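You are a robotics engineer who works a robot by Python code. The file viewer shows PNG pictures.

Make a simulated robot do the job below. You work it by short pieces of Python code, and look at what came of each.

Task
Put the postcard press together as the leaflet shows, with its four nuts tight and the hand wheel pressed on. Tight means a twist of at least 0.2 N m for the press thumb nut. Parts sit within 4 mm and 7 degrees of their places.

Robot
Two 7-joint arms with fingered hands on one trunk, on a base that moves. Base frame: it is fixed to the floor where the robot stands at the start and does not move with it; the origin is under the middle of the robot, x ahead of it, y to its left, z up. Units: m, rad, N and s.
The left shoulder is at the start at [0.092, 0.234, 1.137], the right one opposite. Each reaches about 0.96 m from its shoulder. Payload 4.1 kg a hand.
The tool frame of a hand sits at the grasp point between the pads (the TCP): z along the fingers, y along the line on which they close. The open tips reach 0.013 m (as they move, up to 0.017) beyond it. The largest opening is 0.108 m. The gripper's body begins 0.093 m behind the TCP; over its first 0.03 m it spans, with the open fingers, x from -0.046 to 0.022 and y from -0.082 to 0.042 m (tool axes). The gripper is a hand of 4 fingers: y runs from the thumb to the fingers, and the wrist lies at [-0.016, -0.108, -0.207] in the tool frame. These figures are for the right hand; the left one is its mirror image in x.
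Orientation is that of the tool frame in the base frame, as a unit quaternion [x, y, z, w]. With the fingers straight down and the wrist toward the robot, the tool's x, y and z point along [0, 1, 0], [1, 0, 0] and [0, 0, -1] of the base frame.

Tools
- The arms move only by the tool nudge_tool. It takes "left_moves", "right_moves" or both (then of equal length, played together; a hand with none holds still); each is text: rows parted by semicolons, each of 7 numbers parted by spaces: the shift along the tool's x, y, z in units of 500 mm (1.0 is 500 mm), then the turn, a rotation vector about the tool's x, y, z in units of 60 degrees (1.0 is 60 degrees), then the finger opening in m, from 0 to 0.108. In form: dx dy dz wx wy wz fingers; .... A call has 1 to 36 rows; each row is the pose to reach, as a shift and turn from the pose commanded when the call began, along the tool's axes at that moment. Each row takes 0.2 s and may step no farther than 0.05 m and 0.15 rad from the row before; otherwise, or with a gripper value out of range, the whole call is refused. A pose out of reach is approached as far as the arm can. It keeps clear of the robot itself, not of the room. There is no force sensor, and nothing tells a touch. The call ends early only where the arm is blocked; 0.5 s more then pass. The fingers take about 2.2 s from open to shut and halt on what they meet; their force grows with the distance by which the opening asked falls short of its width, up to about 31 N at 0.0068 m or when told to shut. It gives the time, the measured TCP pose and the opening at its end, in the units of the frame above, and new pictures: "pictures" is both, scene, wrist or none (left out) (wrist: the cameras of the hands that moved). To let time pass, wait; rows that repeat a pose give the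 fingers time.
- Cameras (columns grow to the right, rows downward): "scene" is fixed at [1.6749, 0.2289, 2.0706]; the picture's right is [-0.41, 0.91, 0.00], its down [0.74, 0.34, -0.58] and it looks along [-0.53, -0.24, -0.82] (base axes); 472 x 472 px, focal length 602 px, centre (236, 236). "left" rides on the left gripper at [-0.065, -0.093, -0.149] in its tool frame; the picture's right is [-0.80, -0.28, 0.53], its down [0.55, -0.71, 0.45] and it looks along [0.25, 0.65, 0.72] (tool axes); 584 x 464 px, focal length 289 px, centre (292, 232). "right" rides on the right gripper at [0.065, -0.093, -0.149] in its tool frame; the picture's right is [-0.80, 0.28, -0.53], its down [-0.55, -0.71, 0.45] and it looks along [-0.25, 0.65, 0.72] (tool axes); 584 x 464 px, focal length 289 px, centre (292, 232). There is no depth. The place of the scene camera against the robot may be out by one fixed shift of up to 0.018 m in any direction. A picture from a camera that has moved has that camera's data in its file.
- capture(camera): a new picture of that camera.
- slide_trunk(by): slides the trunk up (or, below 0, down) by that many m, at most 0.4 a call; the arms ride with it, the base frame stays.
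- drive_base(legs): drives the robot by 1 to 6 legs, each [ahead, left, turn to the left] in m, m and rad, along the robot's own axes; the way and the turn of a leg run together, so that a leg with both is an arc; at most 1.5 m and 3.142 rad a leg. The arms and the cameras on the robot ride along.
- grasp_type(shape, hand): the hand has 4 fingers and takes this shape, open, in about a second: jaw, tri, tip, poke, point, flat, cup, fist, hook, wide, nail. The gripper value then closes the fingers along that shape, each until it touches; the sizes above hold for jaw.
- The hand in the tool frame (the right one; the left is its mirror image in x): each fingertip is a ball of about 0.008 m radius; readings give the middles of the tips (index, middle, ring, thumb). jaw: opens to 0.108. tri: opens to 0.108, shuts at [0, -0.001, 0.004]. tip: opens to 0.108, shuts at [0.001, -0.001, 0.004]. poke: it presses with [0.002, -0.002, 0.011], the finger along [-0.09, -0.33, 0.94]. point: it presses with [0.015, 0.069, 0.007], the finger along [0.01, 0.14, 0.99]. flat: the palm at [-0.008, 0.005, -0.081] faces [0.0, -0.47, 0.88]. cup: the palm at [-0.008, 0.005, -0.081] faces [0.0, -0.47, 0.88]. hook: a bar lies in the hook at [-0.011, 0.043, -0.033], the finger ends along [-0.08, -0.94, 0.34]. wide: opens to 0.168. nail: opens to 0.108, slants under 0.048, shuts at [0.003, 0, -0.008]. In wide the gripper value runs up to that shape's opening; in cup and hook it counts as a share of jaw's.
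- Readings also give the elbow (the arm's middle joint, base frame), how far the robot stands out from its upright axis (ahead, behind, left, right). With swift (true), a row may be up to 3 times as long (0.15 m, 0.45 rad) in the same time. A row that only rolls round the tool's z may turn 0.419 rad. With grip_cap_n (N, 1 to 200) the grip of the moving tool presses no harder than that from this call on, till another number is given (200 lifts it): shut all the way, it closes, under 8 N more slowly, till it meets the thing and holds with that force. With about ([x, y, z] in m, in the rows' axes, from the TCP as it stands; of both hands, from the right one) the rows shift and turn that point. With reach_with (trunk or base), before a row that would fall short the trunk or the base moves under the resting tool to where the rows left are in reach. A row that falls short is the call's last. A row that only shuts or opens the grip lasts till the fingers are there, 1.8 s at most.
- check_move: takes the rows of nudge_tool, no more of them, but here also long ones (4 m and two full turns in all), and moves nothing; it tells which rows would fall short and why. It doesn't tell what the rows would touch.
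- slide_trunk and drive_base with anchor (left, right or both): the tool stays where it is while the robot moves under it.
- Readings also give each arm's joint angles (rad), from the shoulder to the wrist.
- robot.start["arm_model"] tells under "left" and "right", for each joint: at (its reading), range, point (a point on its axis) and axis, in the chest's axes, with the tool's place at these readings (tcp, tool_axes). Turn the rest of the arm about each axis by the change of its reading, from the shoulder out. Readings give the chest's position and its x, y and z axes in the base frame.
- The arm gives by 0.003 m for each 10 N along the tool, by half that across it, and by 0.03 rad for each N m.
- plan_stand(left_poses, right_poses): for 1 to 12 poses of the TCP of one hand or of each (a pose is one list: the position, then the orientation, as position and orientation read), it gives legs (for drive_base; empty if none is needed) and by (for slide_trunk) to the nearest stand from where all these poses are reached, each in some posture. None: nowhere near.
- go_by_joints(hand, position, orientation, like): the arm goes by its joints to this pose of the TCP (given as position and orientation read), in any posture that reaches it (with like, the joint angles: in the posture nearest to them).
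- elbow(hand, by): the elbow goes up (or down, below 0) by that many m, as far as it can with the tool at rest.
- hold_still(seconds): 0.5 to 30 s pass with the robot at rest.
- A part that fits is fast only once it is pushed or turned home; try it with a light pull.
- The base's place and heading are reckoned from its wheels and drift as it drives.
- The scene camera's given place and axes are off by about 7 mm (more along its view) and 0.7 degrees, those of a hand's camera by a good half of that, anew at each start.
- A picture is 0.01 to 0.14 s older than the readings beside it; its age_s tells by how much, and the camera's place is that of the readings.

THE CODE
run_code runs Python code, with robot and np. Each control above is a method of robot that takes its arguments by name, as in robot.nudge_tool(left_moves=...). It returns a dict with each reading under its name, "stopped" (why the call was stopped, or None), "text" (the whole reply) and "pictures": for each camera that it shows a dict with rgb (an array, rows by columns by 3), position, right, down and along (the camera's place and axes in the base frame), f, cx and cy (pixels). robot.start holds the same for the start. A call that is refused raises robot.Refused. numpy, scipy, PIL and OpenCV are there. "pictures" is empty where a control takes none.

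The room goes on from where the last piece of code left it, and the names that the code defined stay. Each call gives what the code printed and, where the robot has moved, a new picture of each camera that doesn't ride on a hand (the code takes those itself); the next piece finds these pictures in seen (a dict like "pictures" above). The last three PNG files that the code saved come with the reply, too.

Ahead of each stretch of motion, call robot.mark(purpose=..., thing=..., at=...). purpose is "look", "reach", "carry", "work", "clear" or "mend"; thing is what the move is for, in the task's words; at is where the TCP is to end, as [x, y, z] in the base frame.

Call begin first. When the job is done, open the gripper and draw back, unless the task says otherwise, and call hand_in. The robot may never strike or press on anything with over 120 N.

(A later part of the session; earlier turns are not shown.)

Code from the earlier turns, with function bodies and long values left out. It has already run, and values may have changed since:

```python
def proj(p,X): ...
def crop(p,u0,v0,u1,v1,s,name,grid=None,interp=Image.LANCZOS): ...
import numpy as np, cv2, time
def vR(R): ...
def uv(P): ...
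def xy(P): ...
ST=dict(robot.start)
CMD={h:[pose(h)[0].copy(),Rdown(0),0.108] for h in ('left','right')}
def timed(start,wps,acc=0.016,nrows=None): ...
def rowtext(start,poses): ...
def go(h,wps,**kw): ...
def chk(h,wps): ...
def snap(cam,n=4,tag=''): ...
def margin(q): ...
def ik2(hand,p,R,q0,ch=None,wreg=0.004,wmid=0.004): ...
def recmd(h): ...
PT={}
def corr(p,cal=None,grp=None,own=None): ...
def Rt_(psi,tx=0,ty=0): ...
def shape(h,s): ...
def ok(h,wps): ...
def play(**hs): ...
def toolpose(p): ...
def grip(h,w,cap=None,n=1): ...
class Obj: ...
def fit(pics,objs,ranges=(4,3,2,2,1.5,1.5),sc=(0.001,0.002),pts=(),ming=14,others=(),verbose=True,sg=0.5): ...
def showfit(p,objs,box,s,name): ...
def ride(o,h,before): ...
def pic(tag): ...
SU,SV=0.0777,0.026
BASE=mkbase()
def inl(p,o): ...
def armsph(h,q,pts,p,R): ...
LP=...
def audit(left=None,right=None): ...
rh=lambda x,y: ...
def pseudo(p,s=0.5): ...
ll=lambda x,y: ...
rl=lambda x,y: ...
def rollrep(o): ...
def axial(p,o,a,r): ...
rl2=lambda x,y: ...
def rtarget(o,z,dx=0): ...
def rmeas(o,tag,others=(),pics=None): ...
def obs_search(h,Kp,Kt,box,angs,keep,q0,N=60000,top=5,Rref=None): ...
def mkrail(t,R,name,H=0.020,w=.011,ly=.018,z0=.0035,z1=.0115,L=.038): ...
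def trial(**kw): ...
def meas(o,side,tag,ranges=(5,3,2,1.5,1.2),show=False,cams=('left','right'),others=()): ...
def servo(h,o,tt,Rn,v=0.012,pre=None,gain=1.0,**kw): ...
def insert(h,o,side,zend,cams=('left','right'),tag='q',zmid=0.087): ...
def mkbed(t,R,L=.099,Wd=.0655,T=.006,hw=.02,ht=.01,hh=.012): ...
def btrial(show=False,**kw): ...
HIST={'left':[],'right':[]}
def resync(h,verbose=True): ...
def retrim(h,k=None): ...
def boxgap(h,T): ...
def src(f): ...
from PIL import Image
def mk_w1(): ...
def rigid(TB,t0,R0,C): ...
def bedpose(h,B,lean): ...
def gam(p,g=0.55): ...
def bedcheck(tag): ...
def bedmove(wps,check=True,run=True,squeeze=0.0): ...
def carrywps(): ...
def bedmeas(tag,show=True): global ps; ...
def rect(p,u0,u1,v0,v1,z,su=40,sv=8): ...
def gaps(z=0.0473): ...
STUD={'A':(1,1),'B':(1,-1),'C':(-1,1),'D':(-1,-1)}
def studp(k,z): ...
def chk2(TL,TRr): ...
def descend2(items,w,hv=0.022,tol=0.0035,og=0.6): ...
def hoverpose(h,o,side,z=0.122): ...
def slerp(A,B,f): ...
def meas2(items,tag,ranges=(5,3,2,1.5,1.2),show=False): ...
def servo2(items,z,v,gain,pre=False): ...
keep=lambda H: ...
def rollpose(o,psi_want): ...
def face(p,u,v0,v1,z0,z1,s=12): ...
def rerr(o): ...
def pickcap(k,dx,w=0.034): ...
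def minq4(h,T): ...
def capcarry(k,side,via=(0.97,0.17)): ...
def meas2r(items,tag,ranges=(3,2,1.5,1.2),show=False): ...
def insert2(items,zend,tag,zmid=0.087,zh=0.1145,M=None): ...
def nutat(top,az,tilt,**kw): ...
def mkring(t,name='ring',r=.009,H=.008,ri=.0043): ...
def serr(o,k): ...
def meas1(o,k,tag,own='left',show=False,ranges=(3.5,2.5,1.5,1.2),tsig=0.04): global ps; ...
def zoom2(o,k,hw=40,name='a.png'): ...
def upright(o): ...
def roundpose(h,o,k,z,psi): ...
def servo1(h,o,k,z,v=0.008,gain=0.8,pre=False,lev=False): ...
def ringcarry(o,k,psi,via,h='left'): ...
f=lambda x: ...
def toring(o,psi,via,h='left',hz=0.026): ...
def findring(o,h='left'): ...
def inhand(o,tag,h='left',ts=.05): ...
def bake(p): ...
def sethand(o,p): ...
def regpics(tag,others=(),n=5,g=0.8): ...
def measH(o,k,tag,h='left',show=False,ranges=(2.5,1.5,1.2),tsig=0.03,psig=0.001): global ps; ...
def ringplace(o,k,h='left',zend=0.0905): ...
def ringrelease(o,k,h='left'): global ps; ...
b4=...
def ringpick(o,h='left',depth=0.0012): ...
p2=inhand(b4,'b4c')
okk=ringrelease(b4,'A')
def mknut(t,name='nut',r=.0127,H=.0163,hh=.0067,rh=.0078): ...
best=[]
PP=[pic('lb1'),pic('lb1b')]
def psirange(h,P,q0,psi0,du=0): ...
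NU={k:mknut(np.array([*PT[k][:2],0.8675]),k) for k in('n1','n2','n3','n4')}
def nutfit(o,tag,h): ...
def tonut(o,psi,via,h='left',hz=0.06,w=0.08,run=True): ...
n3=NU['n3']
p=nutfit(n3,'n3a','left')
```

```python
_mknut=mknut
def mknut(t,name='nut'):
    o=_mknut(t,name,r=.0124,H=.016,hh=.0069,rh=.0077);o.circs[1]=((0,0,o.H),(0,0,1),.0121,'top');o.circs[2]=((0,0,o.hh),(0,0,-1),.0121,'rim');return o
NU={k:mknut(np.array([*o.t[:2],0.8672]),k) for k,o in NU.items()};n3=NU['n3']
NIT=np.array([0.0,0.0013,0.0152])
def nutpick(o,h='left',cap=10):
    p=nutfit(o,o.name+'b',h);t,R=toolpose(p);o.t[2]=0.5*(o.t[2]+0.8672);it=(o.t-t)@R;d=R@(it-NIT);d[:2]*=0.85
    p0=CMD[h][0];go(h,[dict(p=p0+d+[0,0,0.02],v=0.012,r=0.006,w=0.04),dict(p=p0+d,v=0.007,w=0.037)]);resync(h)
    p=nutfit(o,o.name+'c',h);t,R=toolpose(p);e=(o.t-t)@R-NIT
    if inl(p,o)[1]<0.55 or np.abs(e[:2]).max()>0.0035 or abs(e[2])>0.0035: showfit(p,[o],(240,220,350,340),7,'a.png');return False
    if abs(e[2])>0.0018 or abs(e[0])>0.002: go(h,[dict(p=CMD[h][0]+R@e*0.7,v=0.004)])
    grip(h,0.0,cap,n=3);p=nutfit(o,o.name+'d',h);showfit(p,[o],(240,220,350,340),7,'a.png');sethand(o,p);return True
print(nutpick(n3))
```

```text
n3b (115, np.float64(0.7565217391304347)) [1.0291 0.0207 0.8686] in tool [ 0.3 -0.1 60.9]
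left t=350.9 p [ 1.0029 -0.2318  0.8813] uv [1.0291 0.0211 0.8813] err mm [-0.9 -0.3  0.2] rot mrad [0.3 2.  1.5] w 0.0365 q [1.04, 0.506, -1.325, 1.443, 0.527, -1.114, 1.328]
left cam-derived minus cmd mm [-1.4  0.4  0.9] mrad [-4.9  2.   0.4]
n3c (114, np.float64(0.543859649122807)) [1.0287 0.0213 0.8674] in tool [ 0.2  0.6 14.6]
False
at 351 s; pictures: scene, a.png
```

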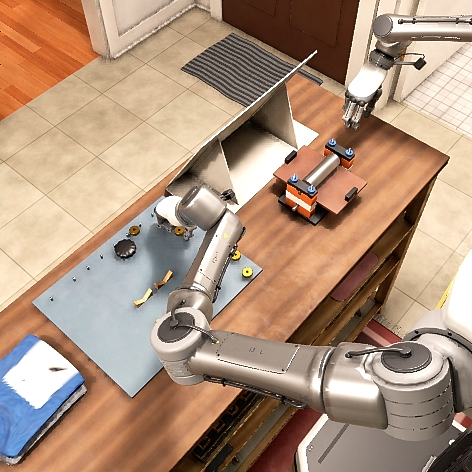

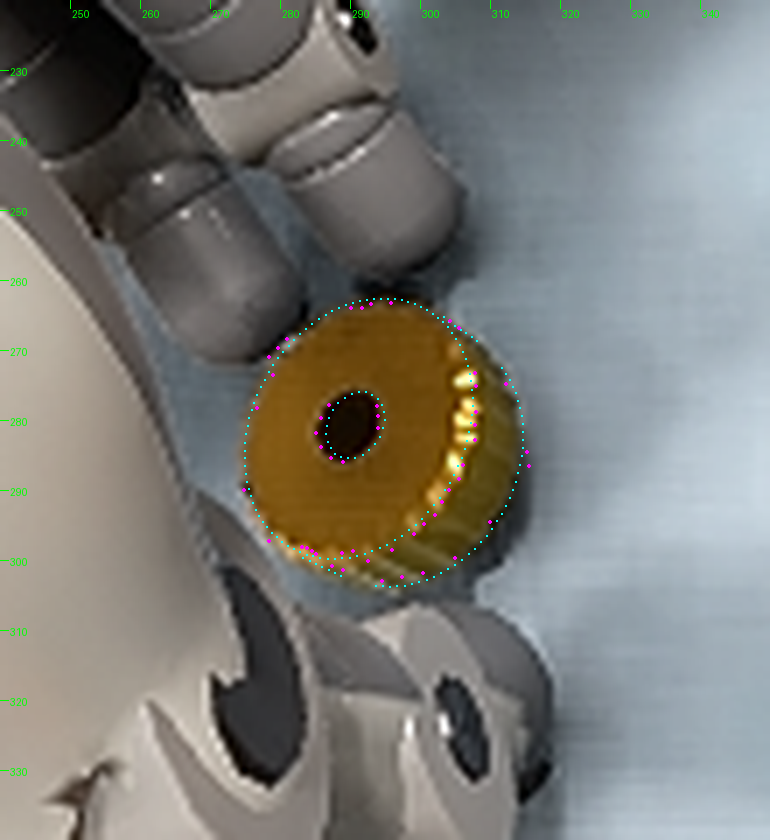

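```python
robot.mark(purpose='reach',thing='thumb nut',at=CMD['left'][0].tolist())
grip('left',0.0,10,n=3)
p=nutfit(n3,'n3d','left');showfit(p,[n3],(220,200,370,350),6,'a.png');sethand(n3,p)
print(ST['left_opening'] if 'left_opening' in ST else [k for k in ST.keys()])
print(n3.tool[0]*1000)
```

```text
left t=352.6 p [ 1.003  -0.2319  0.8813] uv [1.0292 0.021  0.8813] err mm [-0.8 -0.4  0.2] rot mrad [-1.7  2.3  1.5] w 0.0173 q [1.04, 0.506, -1.325, 1.445, 0.527, -1.114, 1.328]
tips [[-0.0094, 0.0148, 0.0053], [0.0106, 0.0156, 0.004], [0.0265, -0.0083, -0.0636], [0.0005, -0.0185, 0.004]]
n3d (73, np.float64(0.7123287671232876)) [1.0289 0.0224 0.8681] in tool [ 0.3 -0.6 13.9]
['stopped', 'clock', 'left_position', 'left_orientation', 'left_width', 'left_shape', 'left_fingertips', 'left_joint angles', 'left_elbow', 'right_position', 'right_orientation', 'right_width', 'right_shape', 'right_fingertips', 'right_joint angles', 'right_elbow', 'trunk travel left (down, up)', 'robot x, y, heading', 'stands out', 'chest position', 'chest axes', "right joints allow a turn about the tool's z of", "left joints allow a turn about the tool's z of", 'right hand out of reach, approached as far as the arm can', 'stopped in row 5 (left hand)', 'stopped in row 3 (left hand)']
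[ 0.2551 -0.5632 13.9173]
at 353 s; pictures: scene, a.png
```

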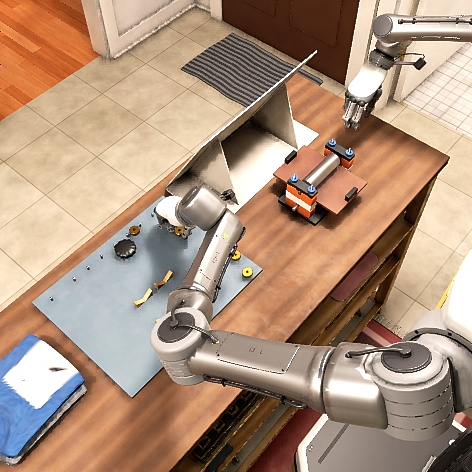

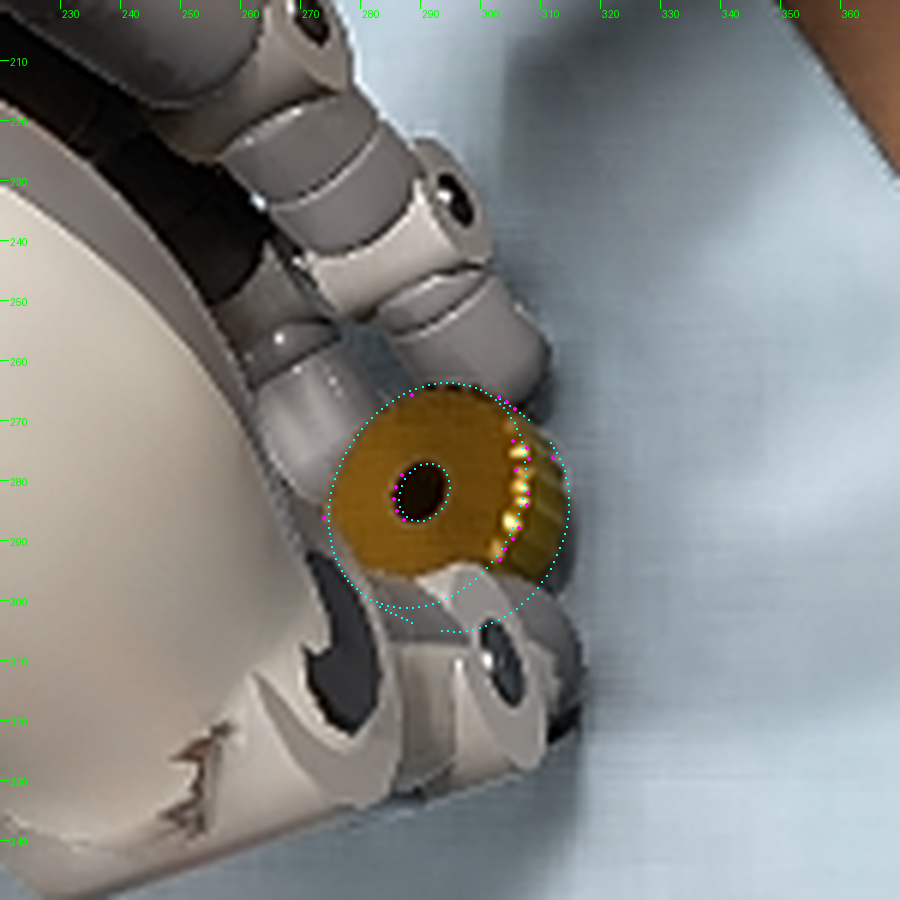

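```python
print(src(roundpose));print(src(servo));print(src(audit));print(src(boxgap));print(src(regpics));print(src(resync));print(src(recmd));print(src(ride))
def plancarry(o,k,psi,via,h='left',z=0.1185):
    pL,RL=roundpose(h,o,k,z,psi);pl0,Rl0=CMD[h][:2];zf=pL[2]+0.012
    lw=[dict(p=np.array([pl0[0],pl0[1],max(pl0[2]+0.01,0.915)]),v=0.012,r=0.02),dict(p=xy([via[0],via[1],zf]),R=slerp(Rl0,RL,0.6),r=0.06,v=0.04),dict(p=np.array([pL[0],pL[1],zf]),R=RL,r=0.01,v=0.04),dict(p=pL,v=0.01)]
    T=timed(CMD[h],lw);print(len(T),'min q4 %.2f box %.3f'%(minq4(h,T),boxgap(h,T)));audit(**{h:T});print(ok(h,lw));return T
T=plancarry(n3,'A',-45,(0.96,0.17))
```

```text
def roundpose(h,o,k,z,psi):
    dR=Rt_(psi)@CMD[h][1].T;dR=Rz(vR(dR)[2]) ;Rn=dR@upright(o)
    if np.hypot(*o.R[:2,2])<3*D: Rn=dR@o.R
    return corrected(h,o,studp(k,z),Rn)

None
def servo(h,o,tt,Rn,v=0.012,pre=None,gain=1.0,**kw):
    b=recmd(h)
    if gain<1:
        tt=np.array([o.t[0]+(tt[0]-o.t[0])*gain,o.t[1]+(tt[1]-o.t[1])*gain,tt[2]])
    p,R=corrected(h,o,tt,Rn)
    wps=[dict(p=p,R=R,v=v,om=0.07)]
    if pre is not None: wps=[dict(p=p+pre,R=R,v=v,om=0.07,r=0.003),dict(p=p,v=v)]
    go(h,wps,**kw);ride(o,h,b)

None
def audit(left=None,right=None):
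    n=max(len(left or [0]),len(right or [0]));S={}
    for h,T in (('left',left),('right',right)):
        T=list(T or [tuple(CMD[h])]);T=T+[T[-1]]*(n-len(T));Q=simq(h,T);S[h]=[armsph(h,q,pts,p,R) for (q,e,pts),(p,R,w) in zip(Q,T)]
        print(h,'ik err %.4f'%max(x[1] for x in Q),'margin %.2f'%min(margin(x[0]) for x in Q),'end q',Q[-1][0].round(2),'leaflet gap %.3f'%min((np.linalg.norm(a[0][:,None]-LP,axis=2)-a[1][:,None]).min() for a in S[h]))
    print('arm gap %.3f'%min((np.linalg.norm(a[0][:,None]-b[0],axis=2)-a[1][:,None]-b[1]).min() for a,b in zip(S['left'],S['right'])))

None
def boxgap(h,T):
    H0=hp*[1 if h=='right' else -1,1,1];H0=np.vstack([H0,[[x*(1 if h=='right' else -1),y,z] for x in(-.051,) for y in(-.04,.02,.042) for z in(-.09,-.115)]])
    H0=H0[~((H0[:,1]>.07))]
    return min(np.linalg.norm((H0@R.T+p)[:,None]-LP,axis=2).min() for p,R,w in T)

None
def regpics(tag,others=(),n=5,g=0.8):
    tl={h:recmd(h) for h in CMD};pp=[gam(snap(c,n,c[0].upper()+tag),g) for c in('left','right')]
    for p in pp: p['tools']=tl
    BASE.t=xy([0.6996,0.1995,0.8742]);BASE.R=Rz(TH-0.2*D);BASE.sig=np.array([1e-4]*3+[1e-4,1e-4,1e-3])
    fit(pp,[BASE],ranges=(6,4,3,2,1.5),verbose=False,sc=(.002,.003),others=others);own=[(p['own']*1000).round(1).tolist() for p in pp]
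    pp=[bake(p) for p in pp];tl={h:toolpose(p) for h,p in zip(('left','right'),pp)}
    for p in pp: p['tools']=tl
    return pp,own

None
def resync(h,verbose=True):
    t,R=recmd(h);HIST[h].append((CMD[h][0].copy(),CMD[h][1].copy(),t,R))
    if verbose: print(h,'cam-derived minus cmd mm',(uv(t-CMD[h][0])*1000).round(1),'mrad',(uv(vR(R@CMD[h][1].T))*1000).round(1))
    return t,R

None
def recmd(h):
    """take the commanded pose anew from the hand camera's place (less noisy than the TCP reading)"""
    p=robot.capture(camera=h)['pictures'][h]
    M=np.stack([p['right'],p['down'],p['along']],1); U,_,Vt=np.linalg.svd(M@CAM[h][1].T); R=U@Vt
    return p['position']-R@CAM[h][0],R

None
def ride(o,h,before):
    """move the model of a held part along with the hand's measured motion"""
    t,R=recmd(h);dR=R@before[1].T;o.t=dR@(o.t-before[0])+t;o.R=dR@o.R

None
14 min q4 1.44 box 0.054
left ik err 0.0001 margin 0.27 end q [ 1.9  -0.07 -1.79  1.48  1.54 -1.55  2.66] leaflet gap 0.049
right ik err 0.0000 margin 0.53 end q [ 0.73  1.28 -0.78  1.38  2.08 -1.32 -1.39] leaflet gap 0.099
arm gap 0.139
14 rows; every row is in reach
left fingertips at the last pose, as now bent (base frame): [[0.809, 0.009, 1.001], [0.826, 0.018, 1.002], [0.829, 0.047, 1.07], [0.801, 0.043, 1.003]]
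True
at 353 s; pictures: scene
```

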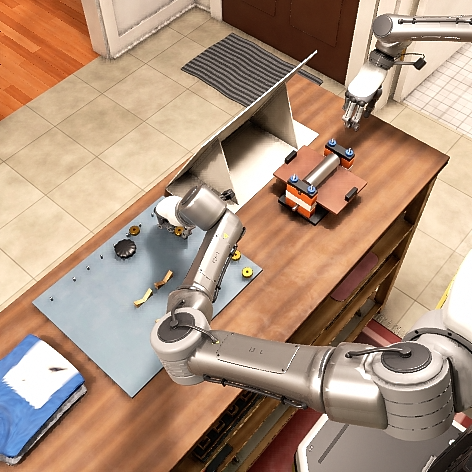

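```python
robot.mark(purpose='carry',thing='thumb nut',at=(studp('A',0.105)+[0,0,0.014]).tolist())
b=recmd('left');play(left=T);ride(n3,'left',b);resync('left')
ps=measH(n3,'A','n3e','left',show=True)
```

```text
left t=356.1 p [0.8073 0.0266 1.0049] uv [0.7762 0.2236 1.0049] err mm [-3.  -1.1 -0.8] rot mrad [-1.9 -0.5 -5.6] w 0.0174 q [1.655, -0.054, -1.599, 1.473, 1.265, -1.794, 2.628]
left cam-derived minus cmd mm [-2.9 -0.9 -0.6] mrad [-4.4 -0.6 -4. ]
n3e [(254, 0.89), (48, 0.96), (629, 0.83), (34, 0.59)] rel stud [ -1.6  -1.7 115.2] tilt [ 1.9 -0.7] slip [0.8 1.1 2.1]
at 356 s; pictures: scene, a.png
```

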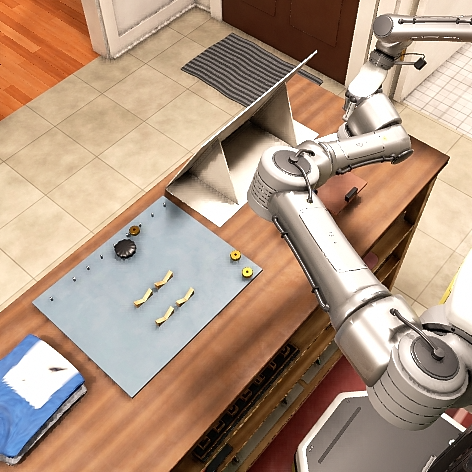

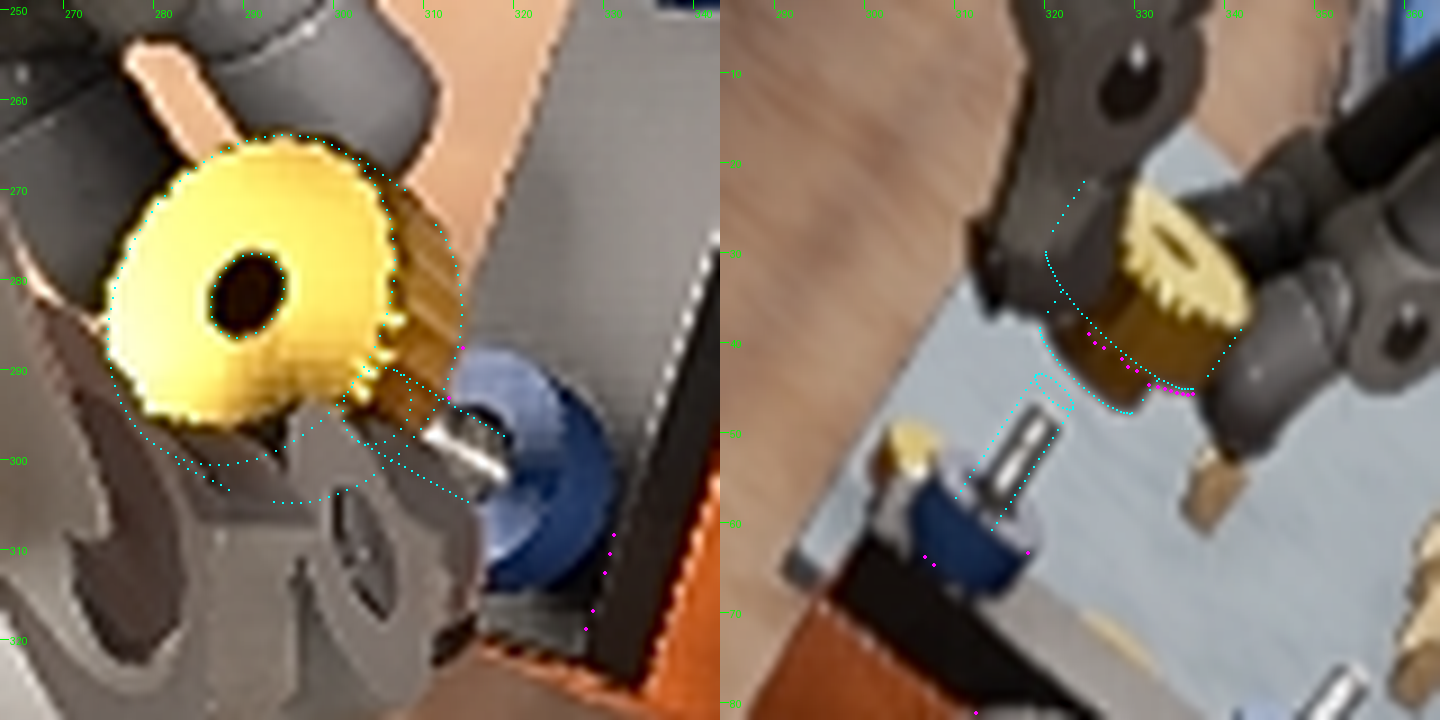

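```python
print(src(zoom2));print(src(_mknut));print([ (c[0],c[2],c[3] if len(c)>3 else None) for c in BASE.circs][:12])
pr=ps[1]
for z in (0.0955,0.104,0.106,0.108,0.11): print(z,proj(pr,studp('A',z)))
def bigcrop(p,box,s,fn,marks=()):
    from PIL import Image,ImageDraw
    x0,y0,x1,y1=box;im=Image.fromarray(np.clip(p['rgb'],0,255).astype(np.uint8)).crop(box).resize(((x1-x0)*s,(y1-y0)*s),Image.BICUBIC);d=ImageDraw.Draw(im)
    for P,col in marks:
        u,v=np.ravel(proj(p,np.array(P)))[:2];X=(u-x0+0.5)*s;Y=(v-y0+0.5)*s;d.ellipse([X-2,Y-2,X+2,Y+2],fill=col)
    im.save(fn);return im
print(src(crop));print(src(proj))
```

```text
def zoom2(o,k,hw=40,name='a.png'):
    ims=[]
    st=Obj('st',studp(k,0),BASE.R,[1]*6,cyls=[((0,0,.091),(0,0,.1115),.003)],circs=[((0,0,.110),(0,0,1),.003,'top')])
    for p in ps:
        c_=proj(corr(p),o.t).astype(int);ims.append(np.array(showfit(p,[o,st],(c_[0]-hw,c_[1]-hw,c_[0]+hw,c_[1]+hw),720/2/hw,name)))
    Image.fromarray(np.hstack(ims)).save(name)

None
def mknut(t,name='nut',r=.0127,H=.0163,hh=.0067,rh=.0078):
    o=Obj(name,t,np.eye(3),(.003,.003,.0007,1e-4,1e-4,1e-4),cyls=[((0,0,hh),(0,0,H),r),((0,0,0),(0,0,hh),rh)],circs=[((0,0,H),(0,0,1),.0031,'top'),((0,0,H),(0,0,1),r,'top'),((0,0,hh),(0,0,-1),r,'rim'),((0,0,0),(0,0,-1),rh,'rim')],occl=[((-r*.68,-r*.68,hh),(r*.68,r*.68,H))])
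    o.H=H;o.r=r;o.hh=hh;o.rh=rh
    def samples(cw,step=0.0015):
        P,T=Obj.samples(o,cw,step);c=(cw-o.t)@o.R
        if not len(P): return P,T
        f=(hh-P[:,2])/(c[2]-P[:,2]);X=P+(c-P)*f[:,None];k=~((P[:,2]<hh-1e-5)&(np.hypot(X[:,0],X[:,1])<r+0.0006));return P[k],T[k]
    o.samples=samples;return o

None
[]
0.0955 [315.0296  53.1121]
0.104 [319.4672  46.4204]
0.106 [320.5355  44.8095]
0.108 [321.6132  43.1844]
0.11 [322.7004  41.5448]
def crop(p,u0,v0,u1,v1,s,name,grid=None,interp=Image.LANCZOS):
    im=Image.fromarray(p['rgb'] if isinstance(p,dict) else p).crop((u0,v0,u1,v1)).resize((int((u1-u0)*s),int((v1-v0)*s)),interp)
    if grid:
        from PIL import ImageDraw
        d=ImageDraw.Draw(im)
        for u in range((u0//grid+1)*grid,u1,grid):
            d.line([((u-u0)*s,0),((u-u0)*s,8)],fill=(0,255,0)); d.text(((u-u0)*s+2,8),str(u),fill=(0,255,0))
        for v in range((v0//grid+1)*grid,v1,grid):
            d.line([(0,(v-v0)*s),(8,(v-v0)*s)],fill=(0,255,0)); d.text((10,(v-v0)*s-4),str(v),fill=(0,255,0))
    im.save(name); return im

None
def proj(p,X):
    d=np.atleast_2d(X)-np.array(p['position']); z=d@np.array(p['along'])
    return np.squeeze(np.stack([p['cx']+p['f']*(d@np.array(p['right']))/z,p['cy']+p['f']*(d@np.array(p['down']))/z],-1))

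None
at 356 s; pictures: none, as the robot has not moved
```

```python
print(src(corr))
for z in (0.0955,0.104,0.106,0.108,0.11): print(z,proj(corr(pr),studp('A',z)))
print(proj(corr(pr),n3.t))
crop(pr,300,15,350,65,18,'a.png',grid=5,interp=Image.BICUBIC)
crop(pr,280,20,420,140,7,'b.png',grid=10,interp=Image.BICUBIC)
for k in 'BCD':
    print(k,[proj(corr(pr),studp(k,z)).round(1) for z in (0.0955,0.106,0.108,0.11)])
```

```text
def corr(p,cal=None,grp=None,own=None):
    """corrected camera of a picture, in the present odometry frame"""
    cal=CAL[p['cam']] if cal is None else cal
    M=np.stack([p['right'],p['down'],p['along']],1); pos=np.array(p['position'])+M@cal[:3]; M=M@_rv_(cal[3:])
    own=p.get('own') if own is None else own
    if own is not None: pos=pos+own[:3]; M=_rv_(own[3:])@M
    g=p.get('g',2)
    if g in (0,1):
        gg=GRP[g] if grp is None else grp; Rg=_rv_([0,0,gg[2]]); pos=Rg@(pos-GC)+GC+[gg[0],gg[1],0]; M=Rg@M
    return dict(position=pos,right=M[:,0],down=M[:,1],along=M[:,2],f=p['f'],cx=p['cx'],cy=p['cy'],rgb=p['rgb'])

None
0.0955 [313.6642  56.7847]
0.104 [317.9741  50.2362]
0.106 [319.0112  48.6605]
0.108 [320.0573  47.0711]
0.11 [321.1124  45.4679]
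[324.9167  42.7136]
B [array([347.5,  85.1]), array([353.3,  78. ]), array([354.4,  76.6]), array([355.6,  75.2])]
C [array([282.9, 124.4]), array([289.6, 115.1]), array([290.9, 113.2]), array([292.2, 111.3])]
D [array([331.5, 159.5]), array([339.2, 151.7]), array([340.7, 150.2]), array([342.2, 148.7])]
at 356 s; pictures: a.png, b.png
```

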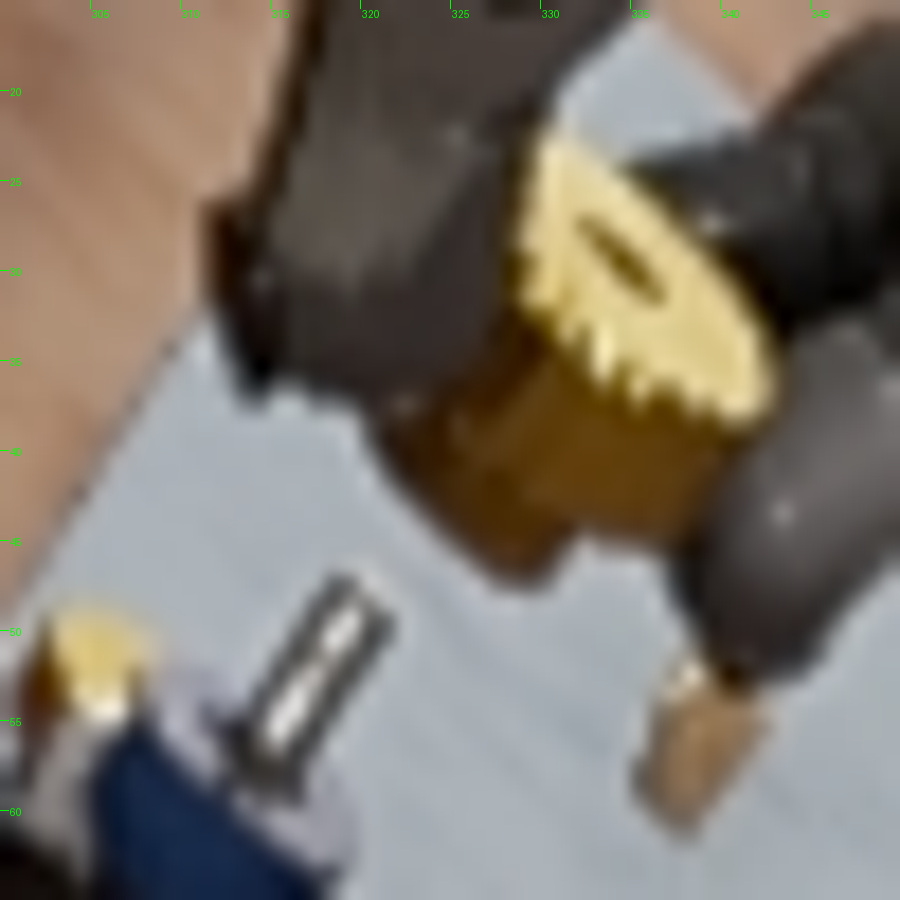

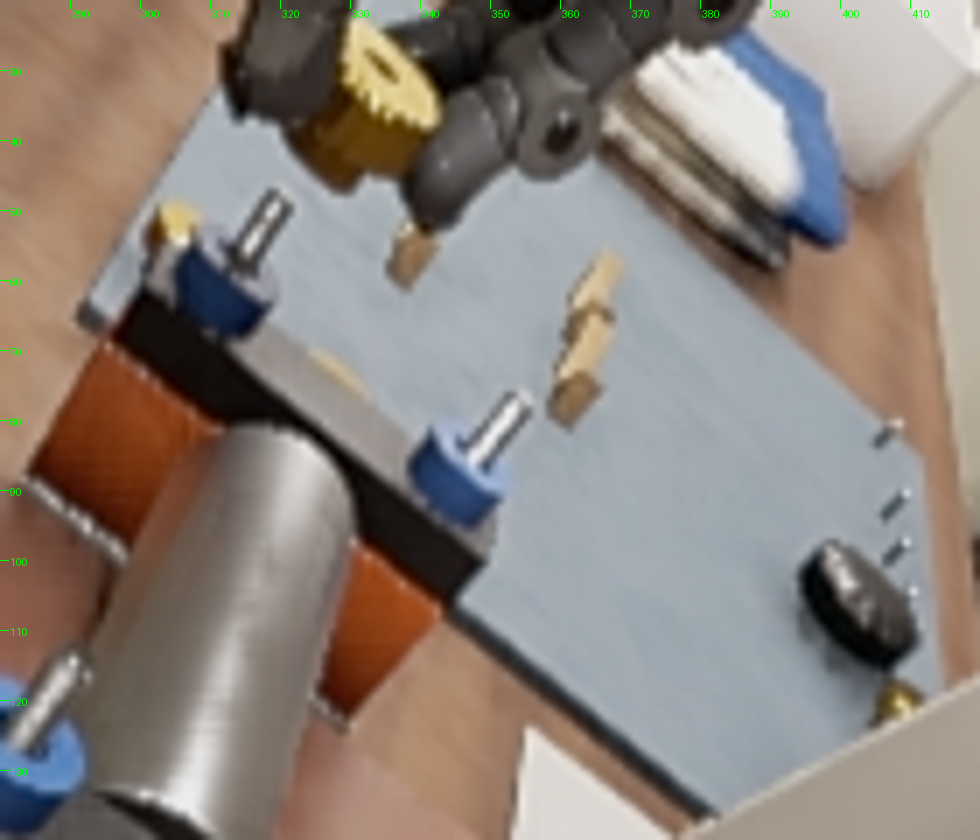

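```python
servo1('left',n3,'A',0.1095,v=0.006,gain=0.85);resync('left')
ps=measH(n3,'A','n3f','left',show=True)
```

```text
left t=357.0 p [0.8101 0.0283 0.9989] uv [0.7785 0.226  0.9989] err mm [-1.9 -0.5 -1.1] rot mrad [-1.9 -0.5 -5.6] w 0.0181 q [1.646, -0.052, -1.606, 1.478, 1.258, -1.791, 2.634]
left cam-derived minus cmd mm [-1.8 -2.1 -0.5] mrad [-4.8  0.4 -6.1]
n3f [(255, 0.91), (47, 0.91), (630, 0.85), (32, 0.59)] rel stud [  0.5  -0.7 109.7] tilt [ 1.9 -0.4] slip [0.2 0.4 0.4]
at 357 s; pictures: scene, a.png
```

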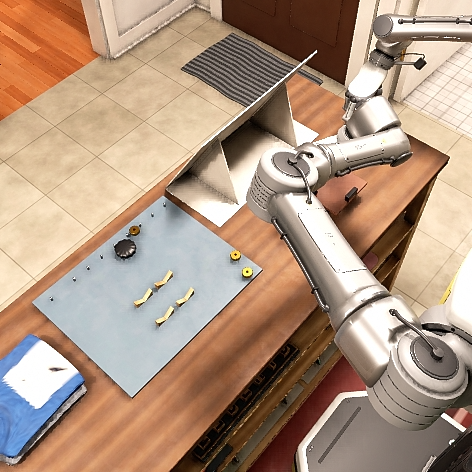

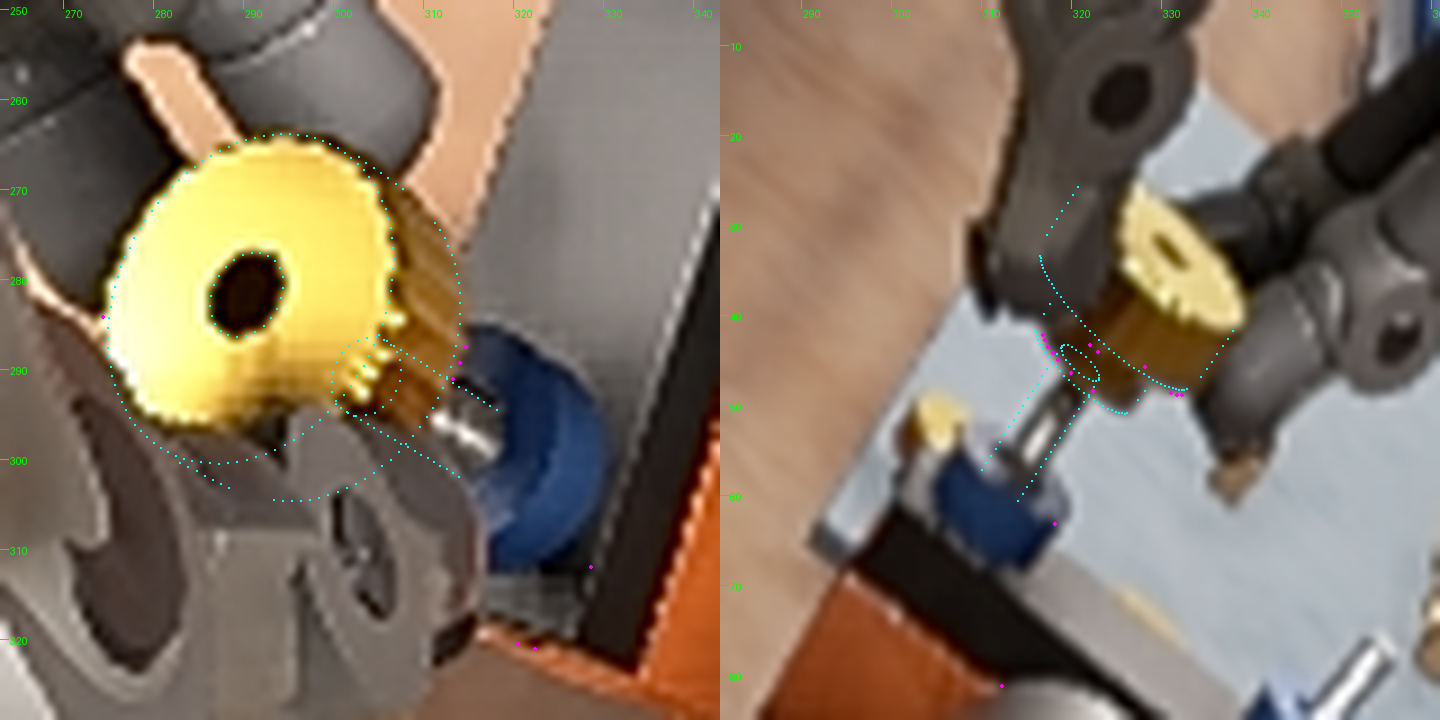

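```python
b=recmd('left');p0=CMD['left'][0].copy()
go('left',[dict(p=p0+xy([-0.0003,0.0004,0])*[1,1,0]+[0,0,-0.0052],v=0.002)]);ride(n3,'left',b);resync('left')
ps=measH(n3,'A','n3g','left',show=True)
print(ST['left_fingertips'])
```

```text
left t=358.1 p [0.8095 0.0284 0.9942] uv [0.7779 0.2259 0.9942] err mm [-2.3 -0.8 -0.6] rot mrad [-1.9 -0.5 -5.6] w 0.0176 q [1.639, -0.056, -1.613, 1.477, 1.253, -1.787, 2.639]
left cam-derived minus cmd mm [-1.4 -1.1  0.5] mrad [-3.7 -1.7 -5.3]
n3g [(250, 0.91), (49, 0.82), (629, 0.87), (35, 0.63)] rel stud [  0.3  -0.  105. ] tilt [ 2.3 -0.1] slip [-0.2 -0.2 -0. ]
[[-0.0098, 0.0153, 0.0045], [0.0101, 0.0151, 0.004], [0.0272, -0.0045, -0.0706], [-0.0003, -0.0178, 0.0036]]
at 358 s; pictures: scene, a.png
```

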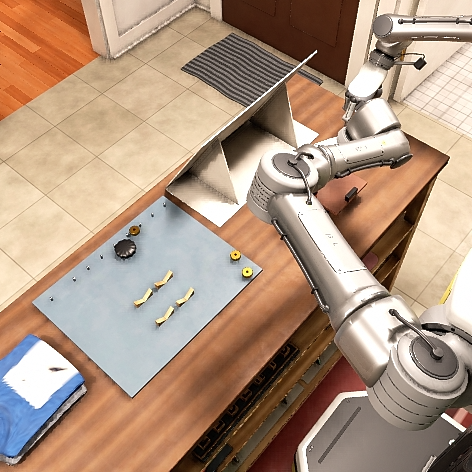

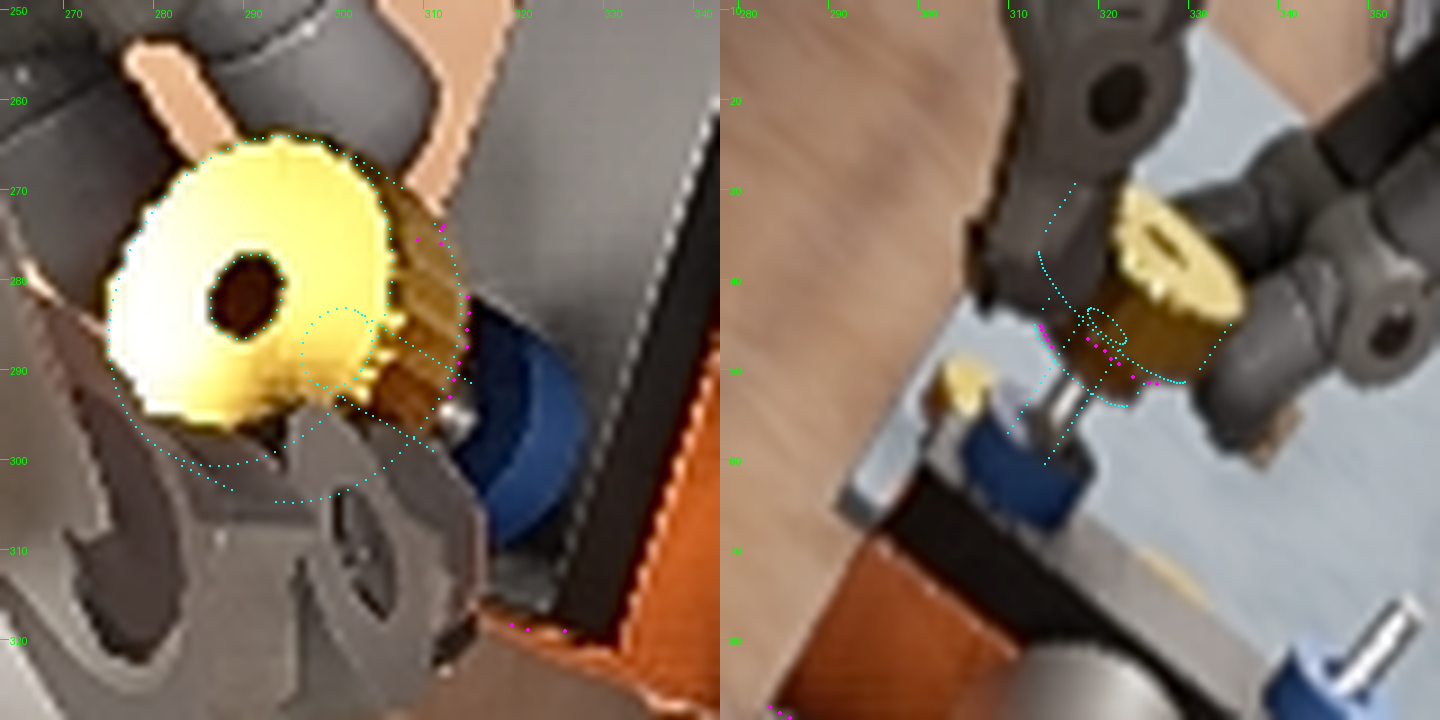

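```python
b=recmd('left');p0=CMD['left'][0].copy()
go('left',[dict(p=p0+[0,0,-0.003],v=0.0015)]);ride(n3,'left',b);resync('left');print('hand moved',(uv(recmd('left')[0]-b[0])*1000).round(1))
ps=measH(n3,'A','n3h','left',show=True)
print(ST['left_fingertips'])
```

```text
left t=359.0 p [0.8096 0.0269 0.9924] uv [0.7783 0.2245 0.9924] err mm [-2.2 -2.3  0.6] rot mrad [-1.9 -0.5 -5.6] w 0.0178 q [1.634, -0.058, -1.616, 1.475, 1.25, -1.784, 2.639]
left cam-derived minus cmd mm [-1.7 -1.8 -1. ] mrad [-5.   0.2 -4.1]
hand moved [-0.3 -0.7 -4.5]
n3h [(255, 0.89), (48, 0.77), (628, 0.86), (61, 0.85)] rel stud [  0.4  -0.1 102. ] tilt [2.2 0. ] slip [-0.2 -0.3 -0.8]
[[-0.0082, 0.0147, 0.0038], [0.0101, 0.0151, 0.004], [0.0272, -0.0045, -0.0706], [-0.0003, -0.0178, 0.0036]]
at 359 s; pictures: scene, a.png
```

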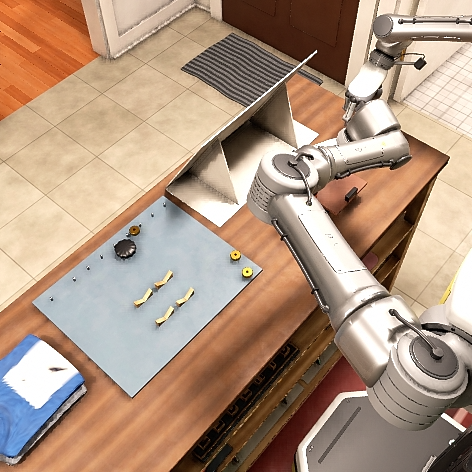

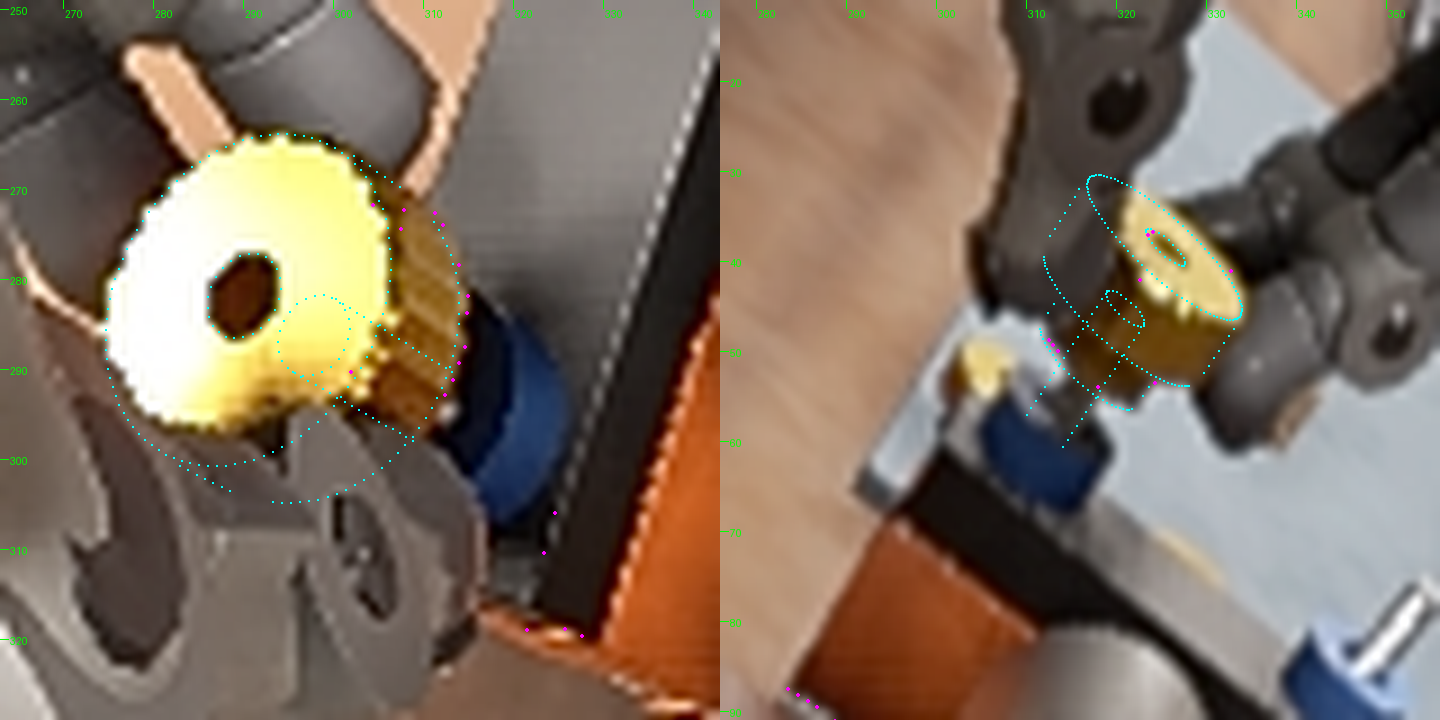

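```python
b=recmd('left');p0=CMD['left'][0].copy()
go('left',[dict(p=p0+[0,0,-0.004],v=0.002)]);ride(n3,'left',b);resync('left');print('hand moved',(uv(recmd('left')[0]-b[0])*1000).round(1))
ps=measH(n3,'A','n3i','left',show=True,psig=0.002)
print(ST['left_fingertips'])
```

```text
left t=359.9 p [0.8092 0.0272 0.989 ] uv [0.7779 0.2247 0.989 ] err mm [-2.6 -2.   1.2] rot mrad [-2.5  1.4 -5.6] w 0.0163 q [1.628, -0.061, -1.621, 1.471, 1.244, -1.78, 2.641]
left cam-derived minus cmd mm [-1.8 -1.4  1.2] mrad [-5.6  0.7 -4. ]
hand moved [-0.1  0.4 -1.8]
n3i [(236, 0.89), (54, 0.78), (633, 0.86), (70, 0.79)] rel stud [-0.4 -0.5 98.1] tilt [2.1 0.2] slip [-0.4 -0.2  0.3]
[[-0.0089, 0.0148, 0.005], [0.0101, 0.0151, 0.004], [0.0272, -0.0045, -0.0706], [0.0012, -0.0182, 0.0034]]
at 360 s; pictures: scene, a.png
```

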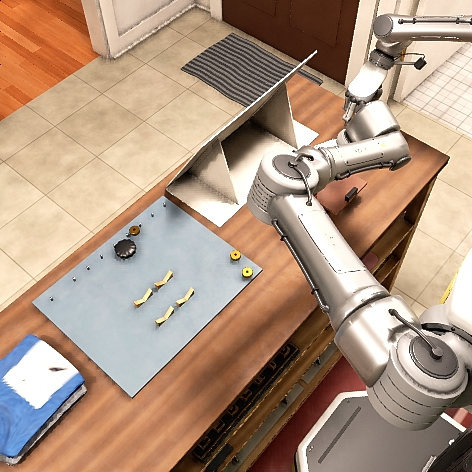

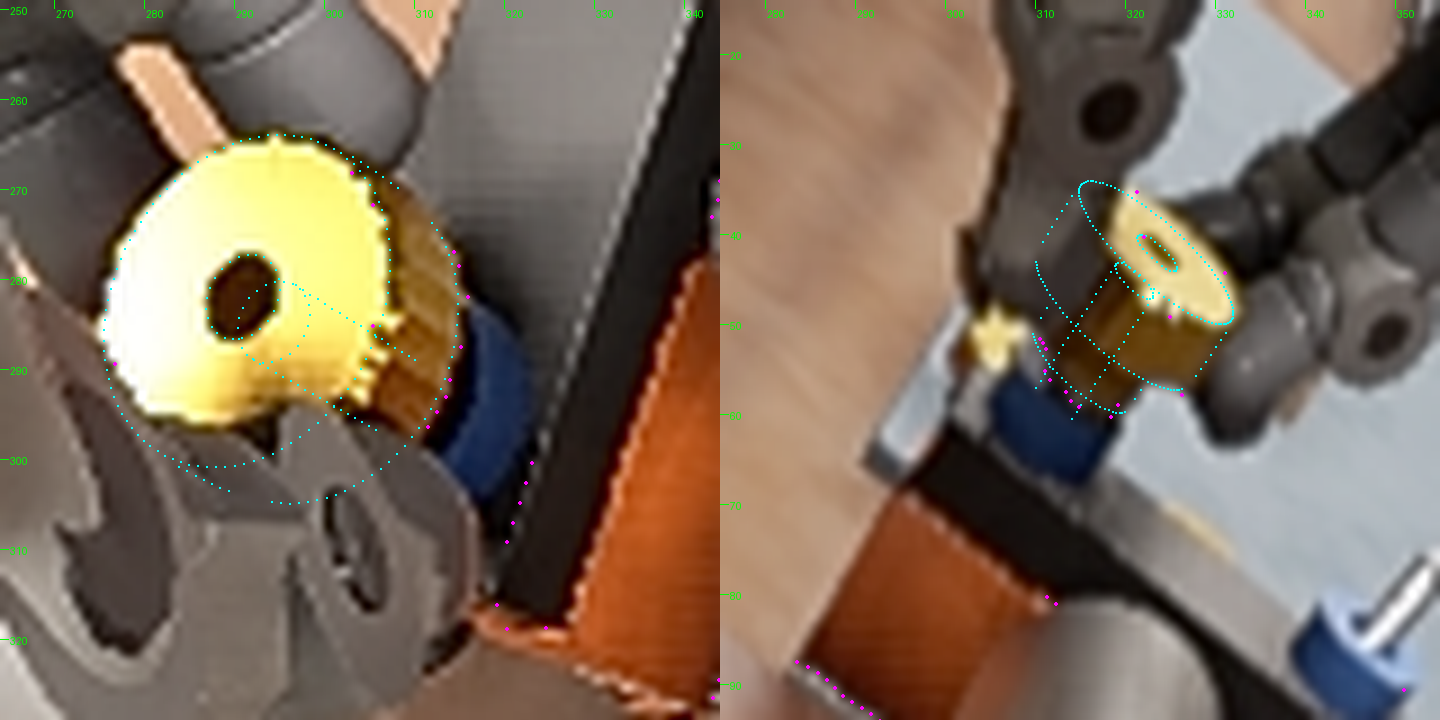

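```python
b=recmd('left');p0=CMD['left'][0].copy()
go('left',[dict(p=p0+[0,0,-0.0025],v=0.002)]);ride(n3,'left',b);resync('left');print('hand moved',(uv(recmd('left')[0]-b[0])*1000).round(1))
ps=measH(n3,'A','n3j','left',show=True,psig=0.002)
print(ST['left_fingertips'])
```

```text
left t=360.8 p [0.8092 0.0278 0.988 ] uv [0.7777 0.2253 0.988 ] err mm [-2.6 -1.4  2.7] rot mrad [-2.5  1.4 -5.6] w 0.0163 q [1.627, -0.061, -1.623, 1.47, 1.243, -1.778, 2.639]
left cam-derived minus cmd mm [-1.6 -2.6  3.7] mrad [-5.7  0.2 -5.4]
hand moved [ 0.2 -1.3  0.1]
n3j [(239, 0.86), (63, 0.68), (624, 0.89), (71, 0.87)] rel stud [-0.4 -0.7 98.4] tilt [0.9 0.9] slip [0. 0. 0.]
[[-0.0092, 0.0159, 0.0034], [0.0101, 0.0151, 0.004], [0.0272, -0.0045, -0.0706], [0.0012, -0.0182, 0.0034]]
at 361 s; pictures: scene, a.png
```

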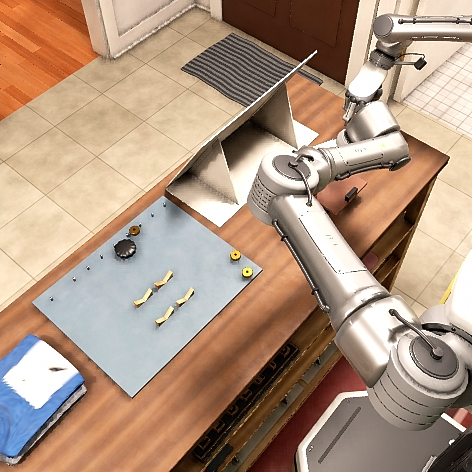

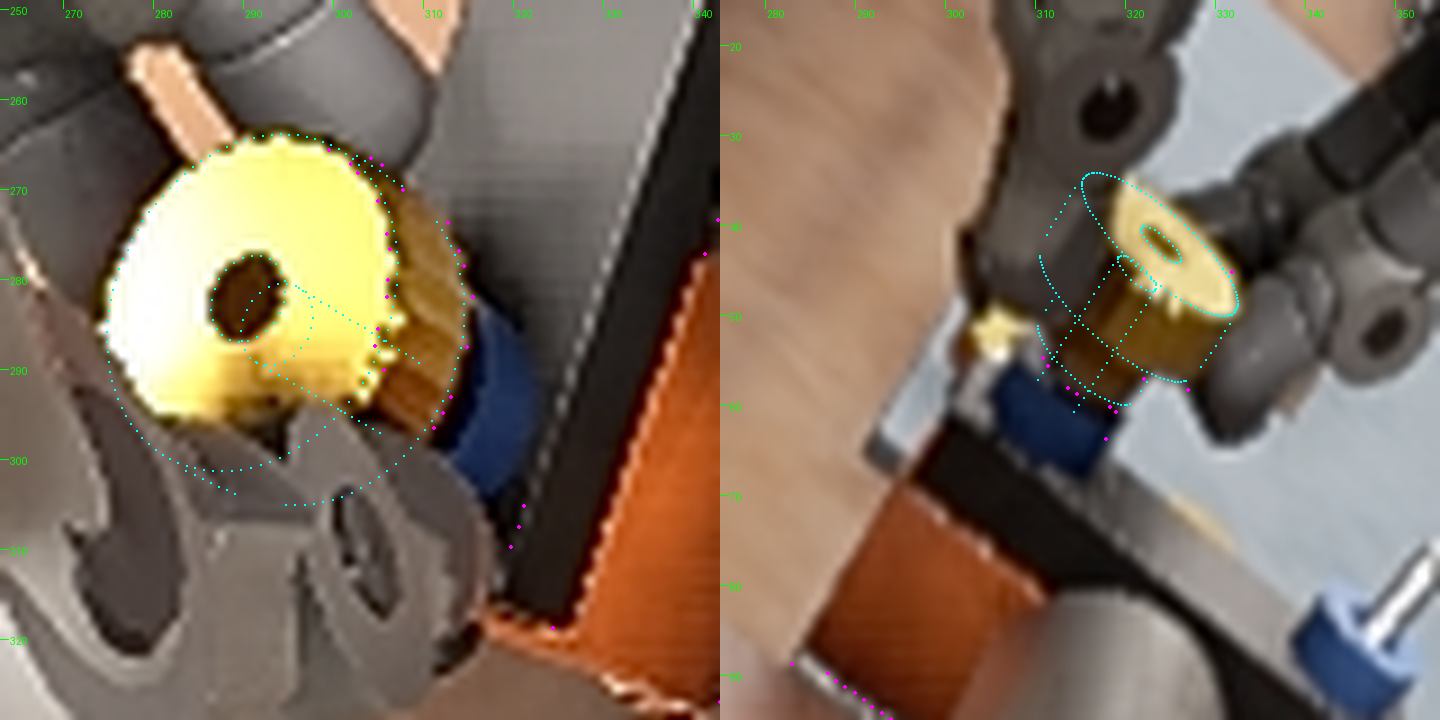

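```python
def psiof(R):
    y=uv(R[:,1]);return np.degrees(np.arctan2(y[1],y[0]))
for c,Rc,t,R in HIST['left']:
    if np.linalg.norm((uv(c)-uv(studp('A',0.11)))[:2])<0.07 and R[2,2]<-0.95: print(uv(c).round(3),'psi %.0f'%psiof(Rc),(uv(t-c)*1000).round(1),(uv(vR(R@Rc.T))*1000).round(1))
print('cmd',uv(CMD['left'][0]),psiof(CMD['left'][1]),CMD['left'][1][:,2],n3.tool[0]*1000)
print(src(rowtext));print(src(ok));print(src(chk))
```

```text
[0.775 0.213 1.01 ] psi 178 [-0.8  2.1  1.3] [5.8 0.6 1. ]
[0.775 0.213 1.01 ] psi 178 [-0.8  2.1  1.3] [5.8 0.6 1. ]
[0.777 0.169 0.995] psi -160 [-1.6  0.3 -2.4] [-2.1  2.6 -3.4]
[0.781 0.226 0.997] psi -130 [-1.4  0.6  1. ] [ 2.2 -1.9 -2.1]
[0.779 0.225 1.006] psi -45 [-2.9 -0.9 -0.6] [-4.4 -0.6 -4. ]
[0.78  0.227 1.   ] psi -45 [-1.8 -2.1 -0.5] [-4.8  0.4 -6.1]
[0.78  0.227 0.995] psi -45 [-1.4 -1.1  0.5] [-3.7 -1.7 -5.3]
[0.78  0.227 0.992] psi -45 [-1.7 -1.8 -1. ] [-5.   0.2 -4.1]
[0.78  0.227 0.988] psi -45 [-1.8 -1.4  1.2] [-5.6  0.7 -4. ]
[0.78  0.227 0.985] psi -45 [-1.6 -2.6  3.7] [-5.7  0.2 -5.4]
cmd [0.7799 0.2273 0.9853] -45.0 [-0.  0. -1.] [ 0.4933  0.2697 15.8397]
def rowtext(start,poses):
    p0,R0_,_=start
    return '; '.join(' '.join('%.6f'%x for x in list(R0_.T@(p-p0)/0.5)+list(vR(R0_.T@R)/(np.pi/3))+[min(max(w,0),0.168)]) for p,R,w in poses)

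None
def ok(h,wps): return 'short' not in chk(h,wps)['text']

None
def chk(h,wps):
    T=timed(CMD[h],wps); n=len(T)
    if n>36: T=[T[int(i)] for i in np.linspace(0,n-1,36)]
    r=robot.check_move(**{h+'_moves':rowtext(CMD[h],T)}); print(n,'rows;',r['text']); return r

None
at 361 s; pictures: none, as the robot has not moved
```

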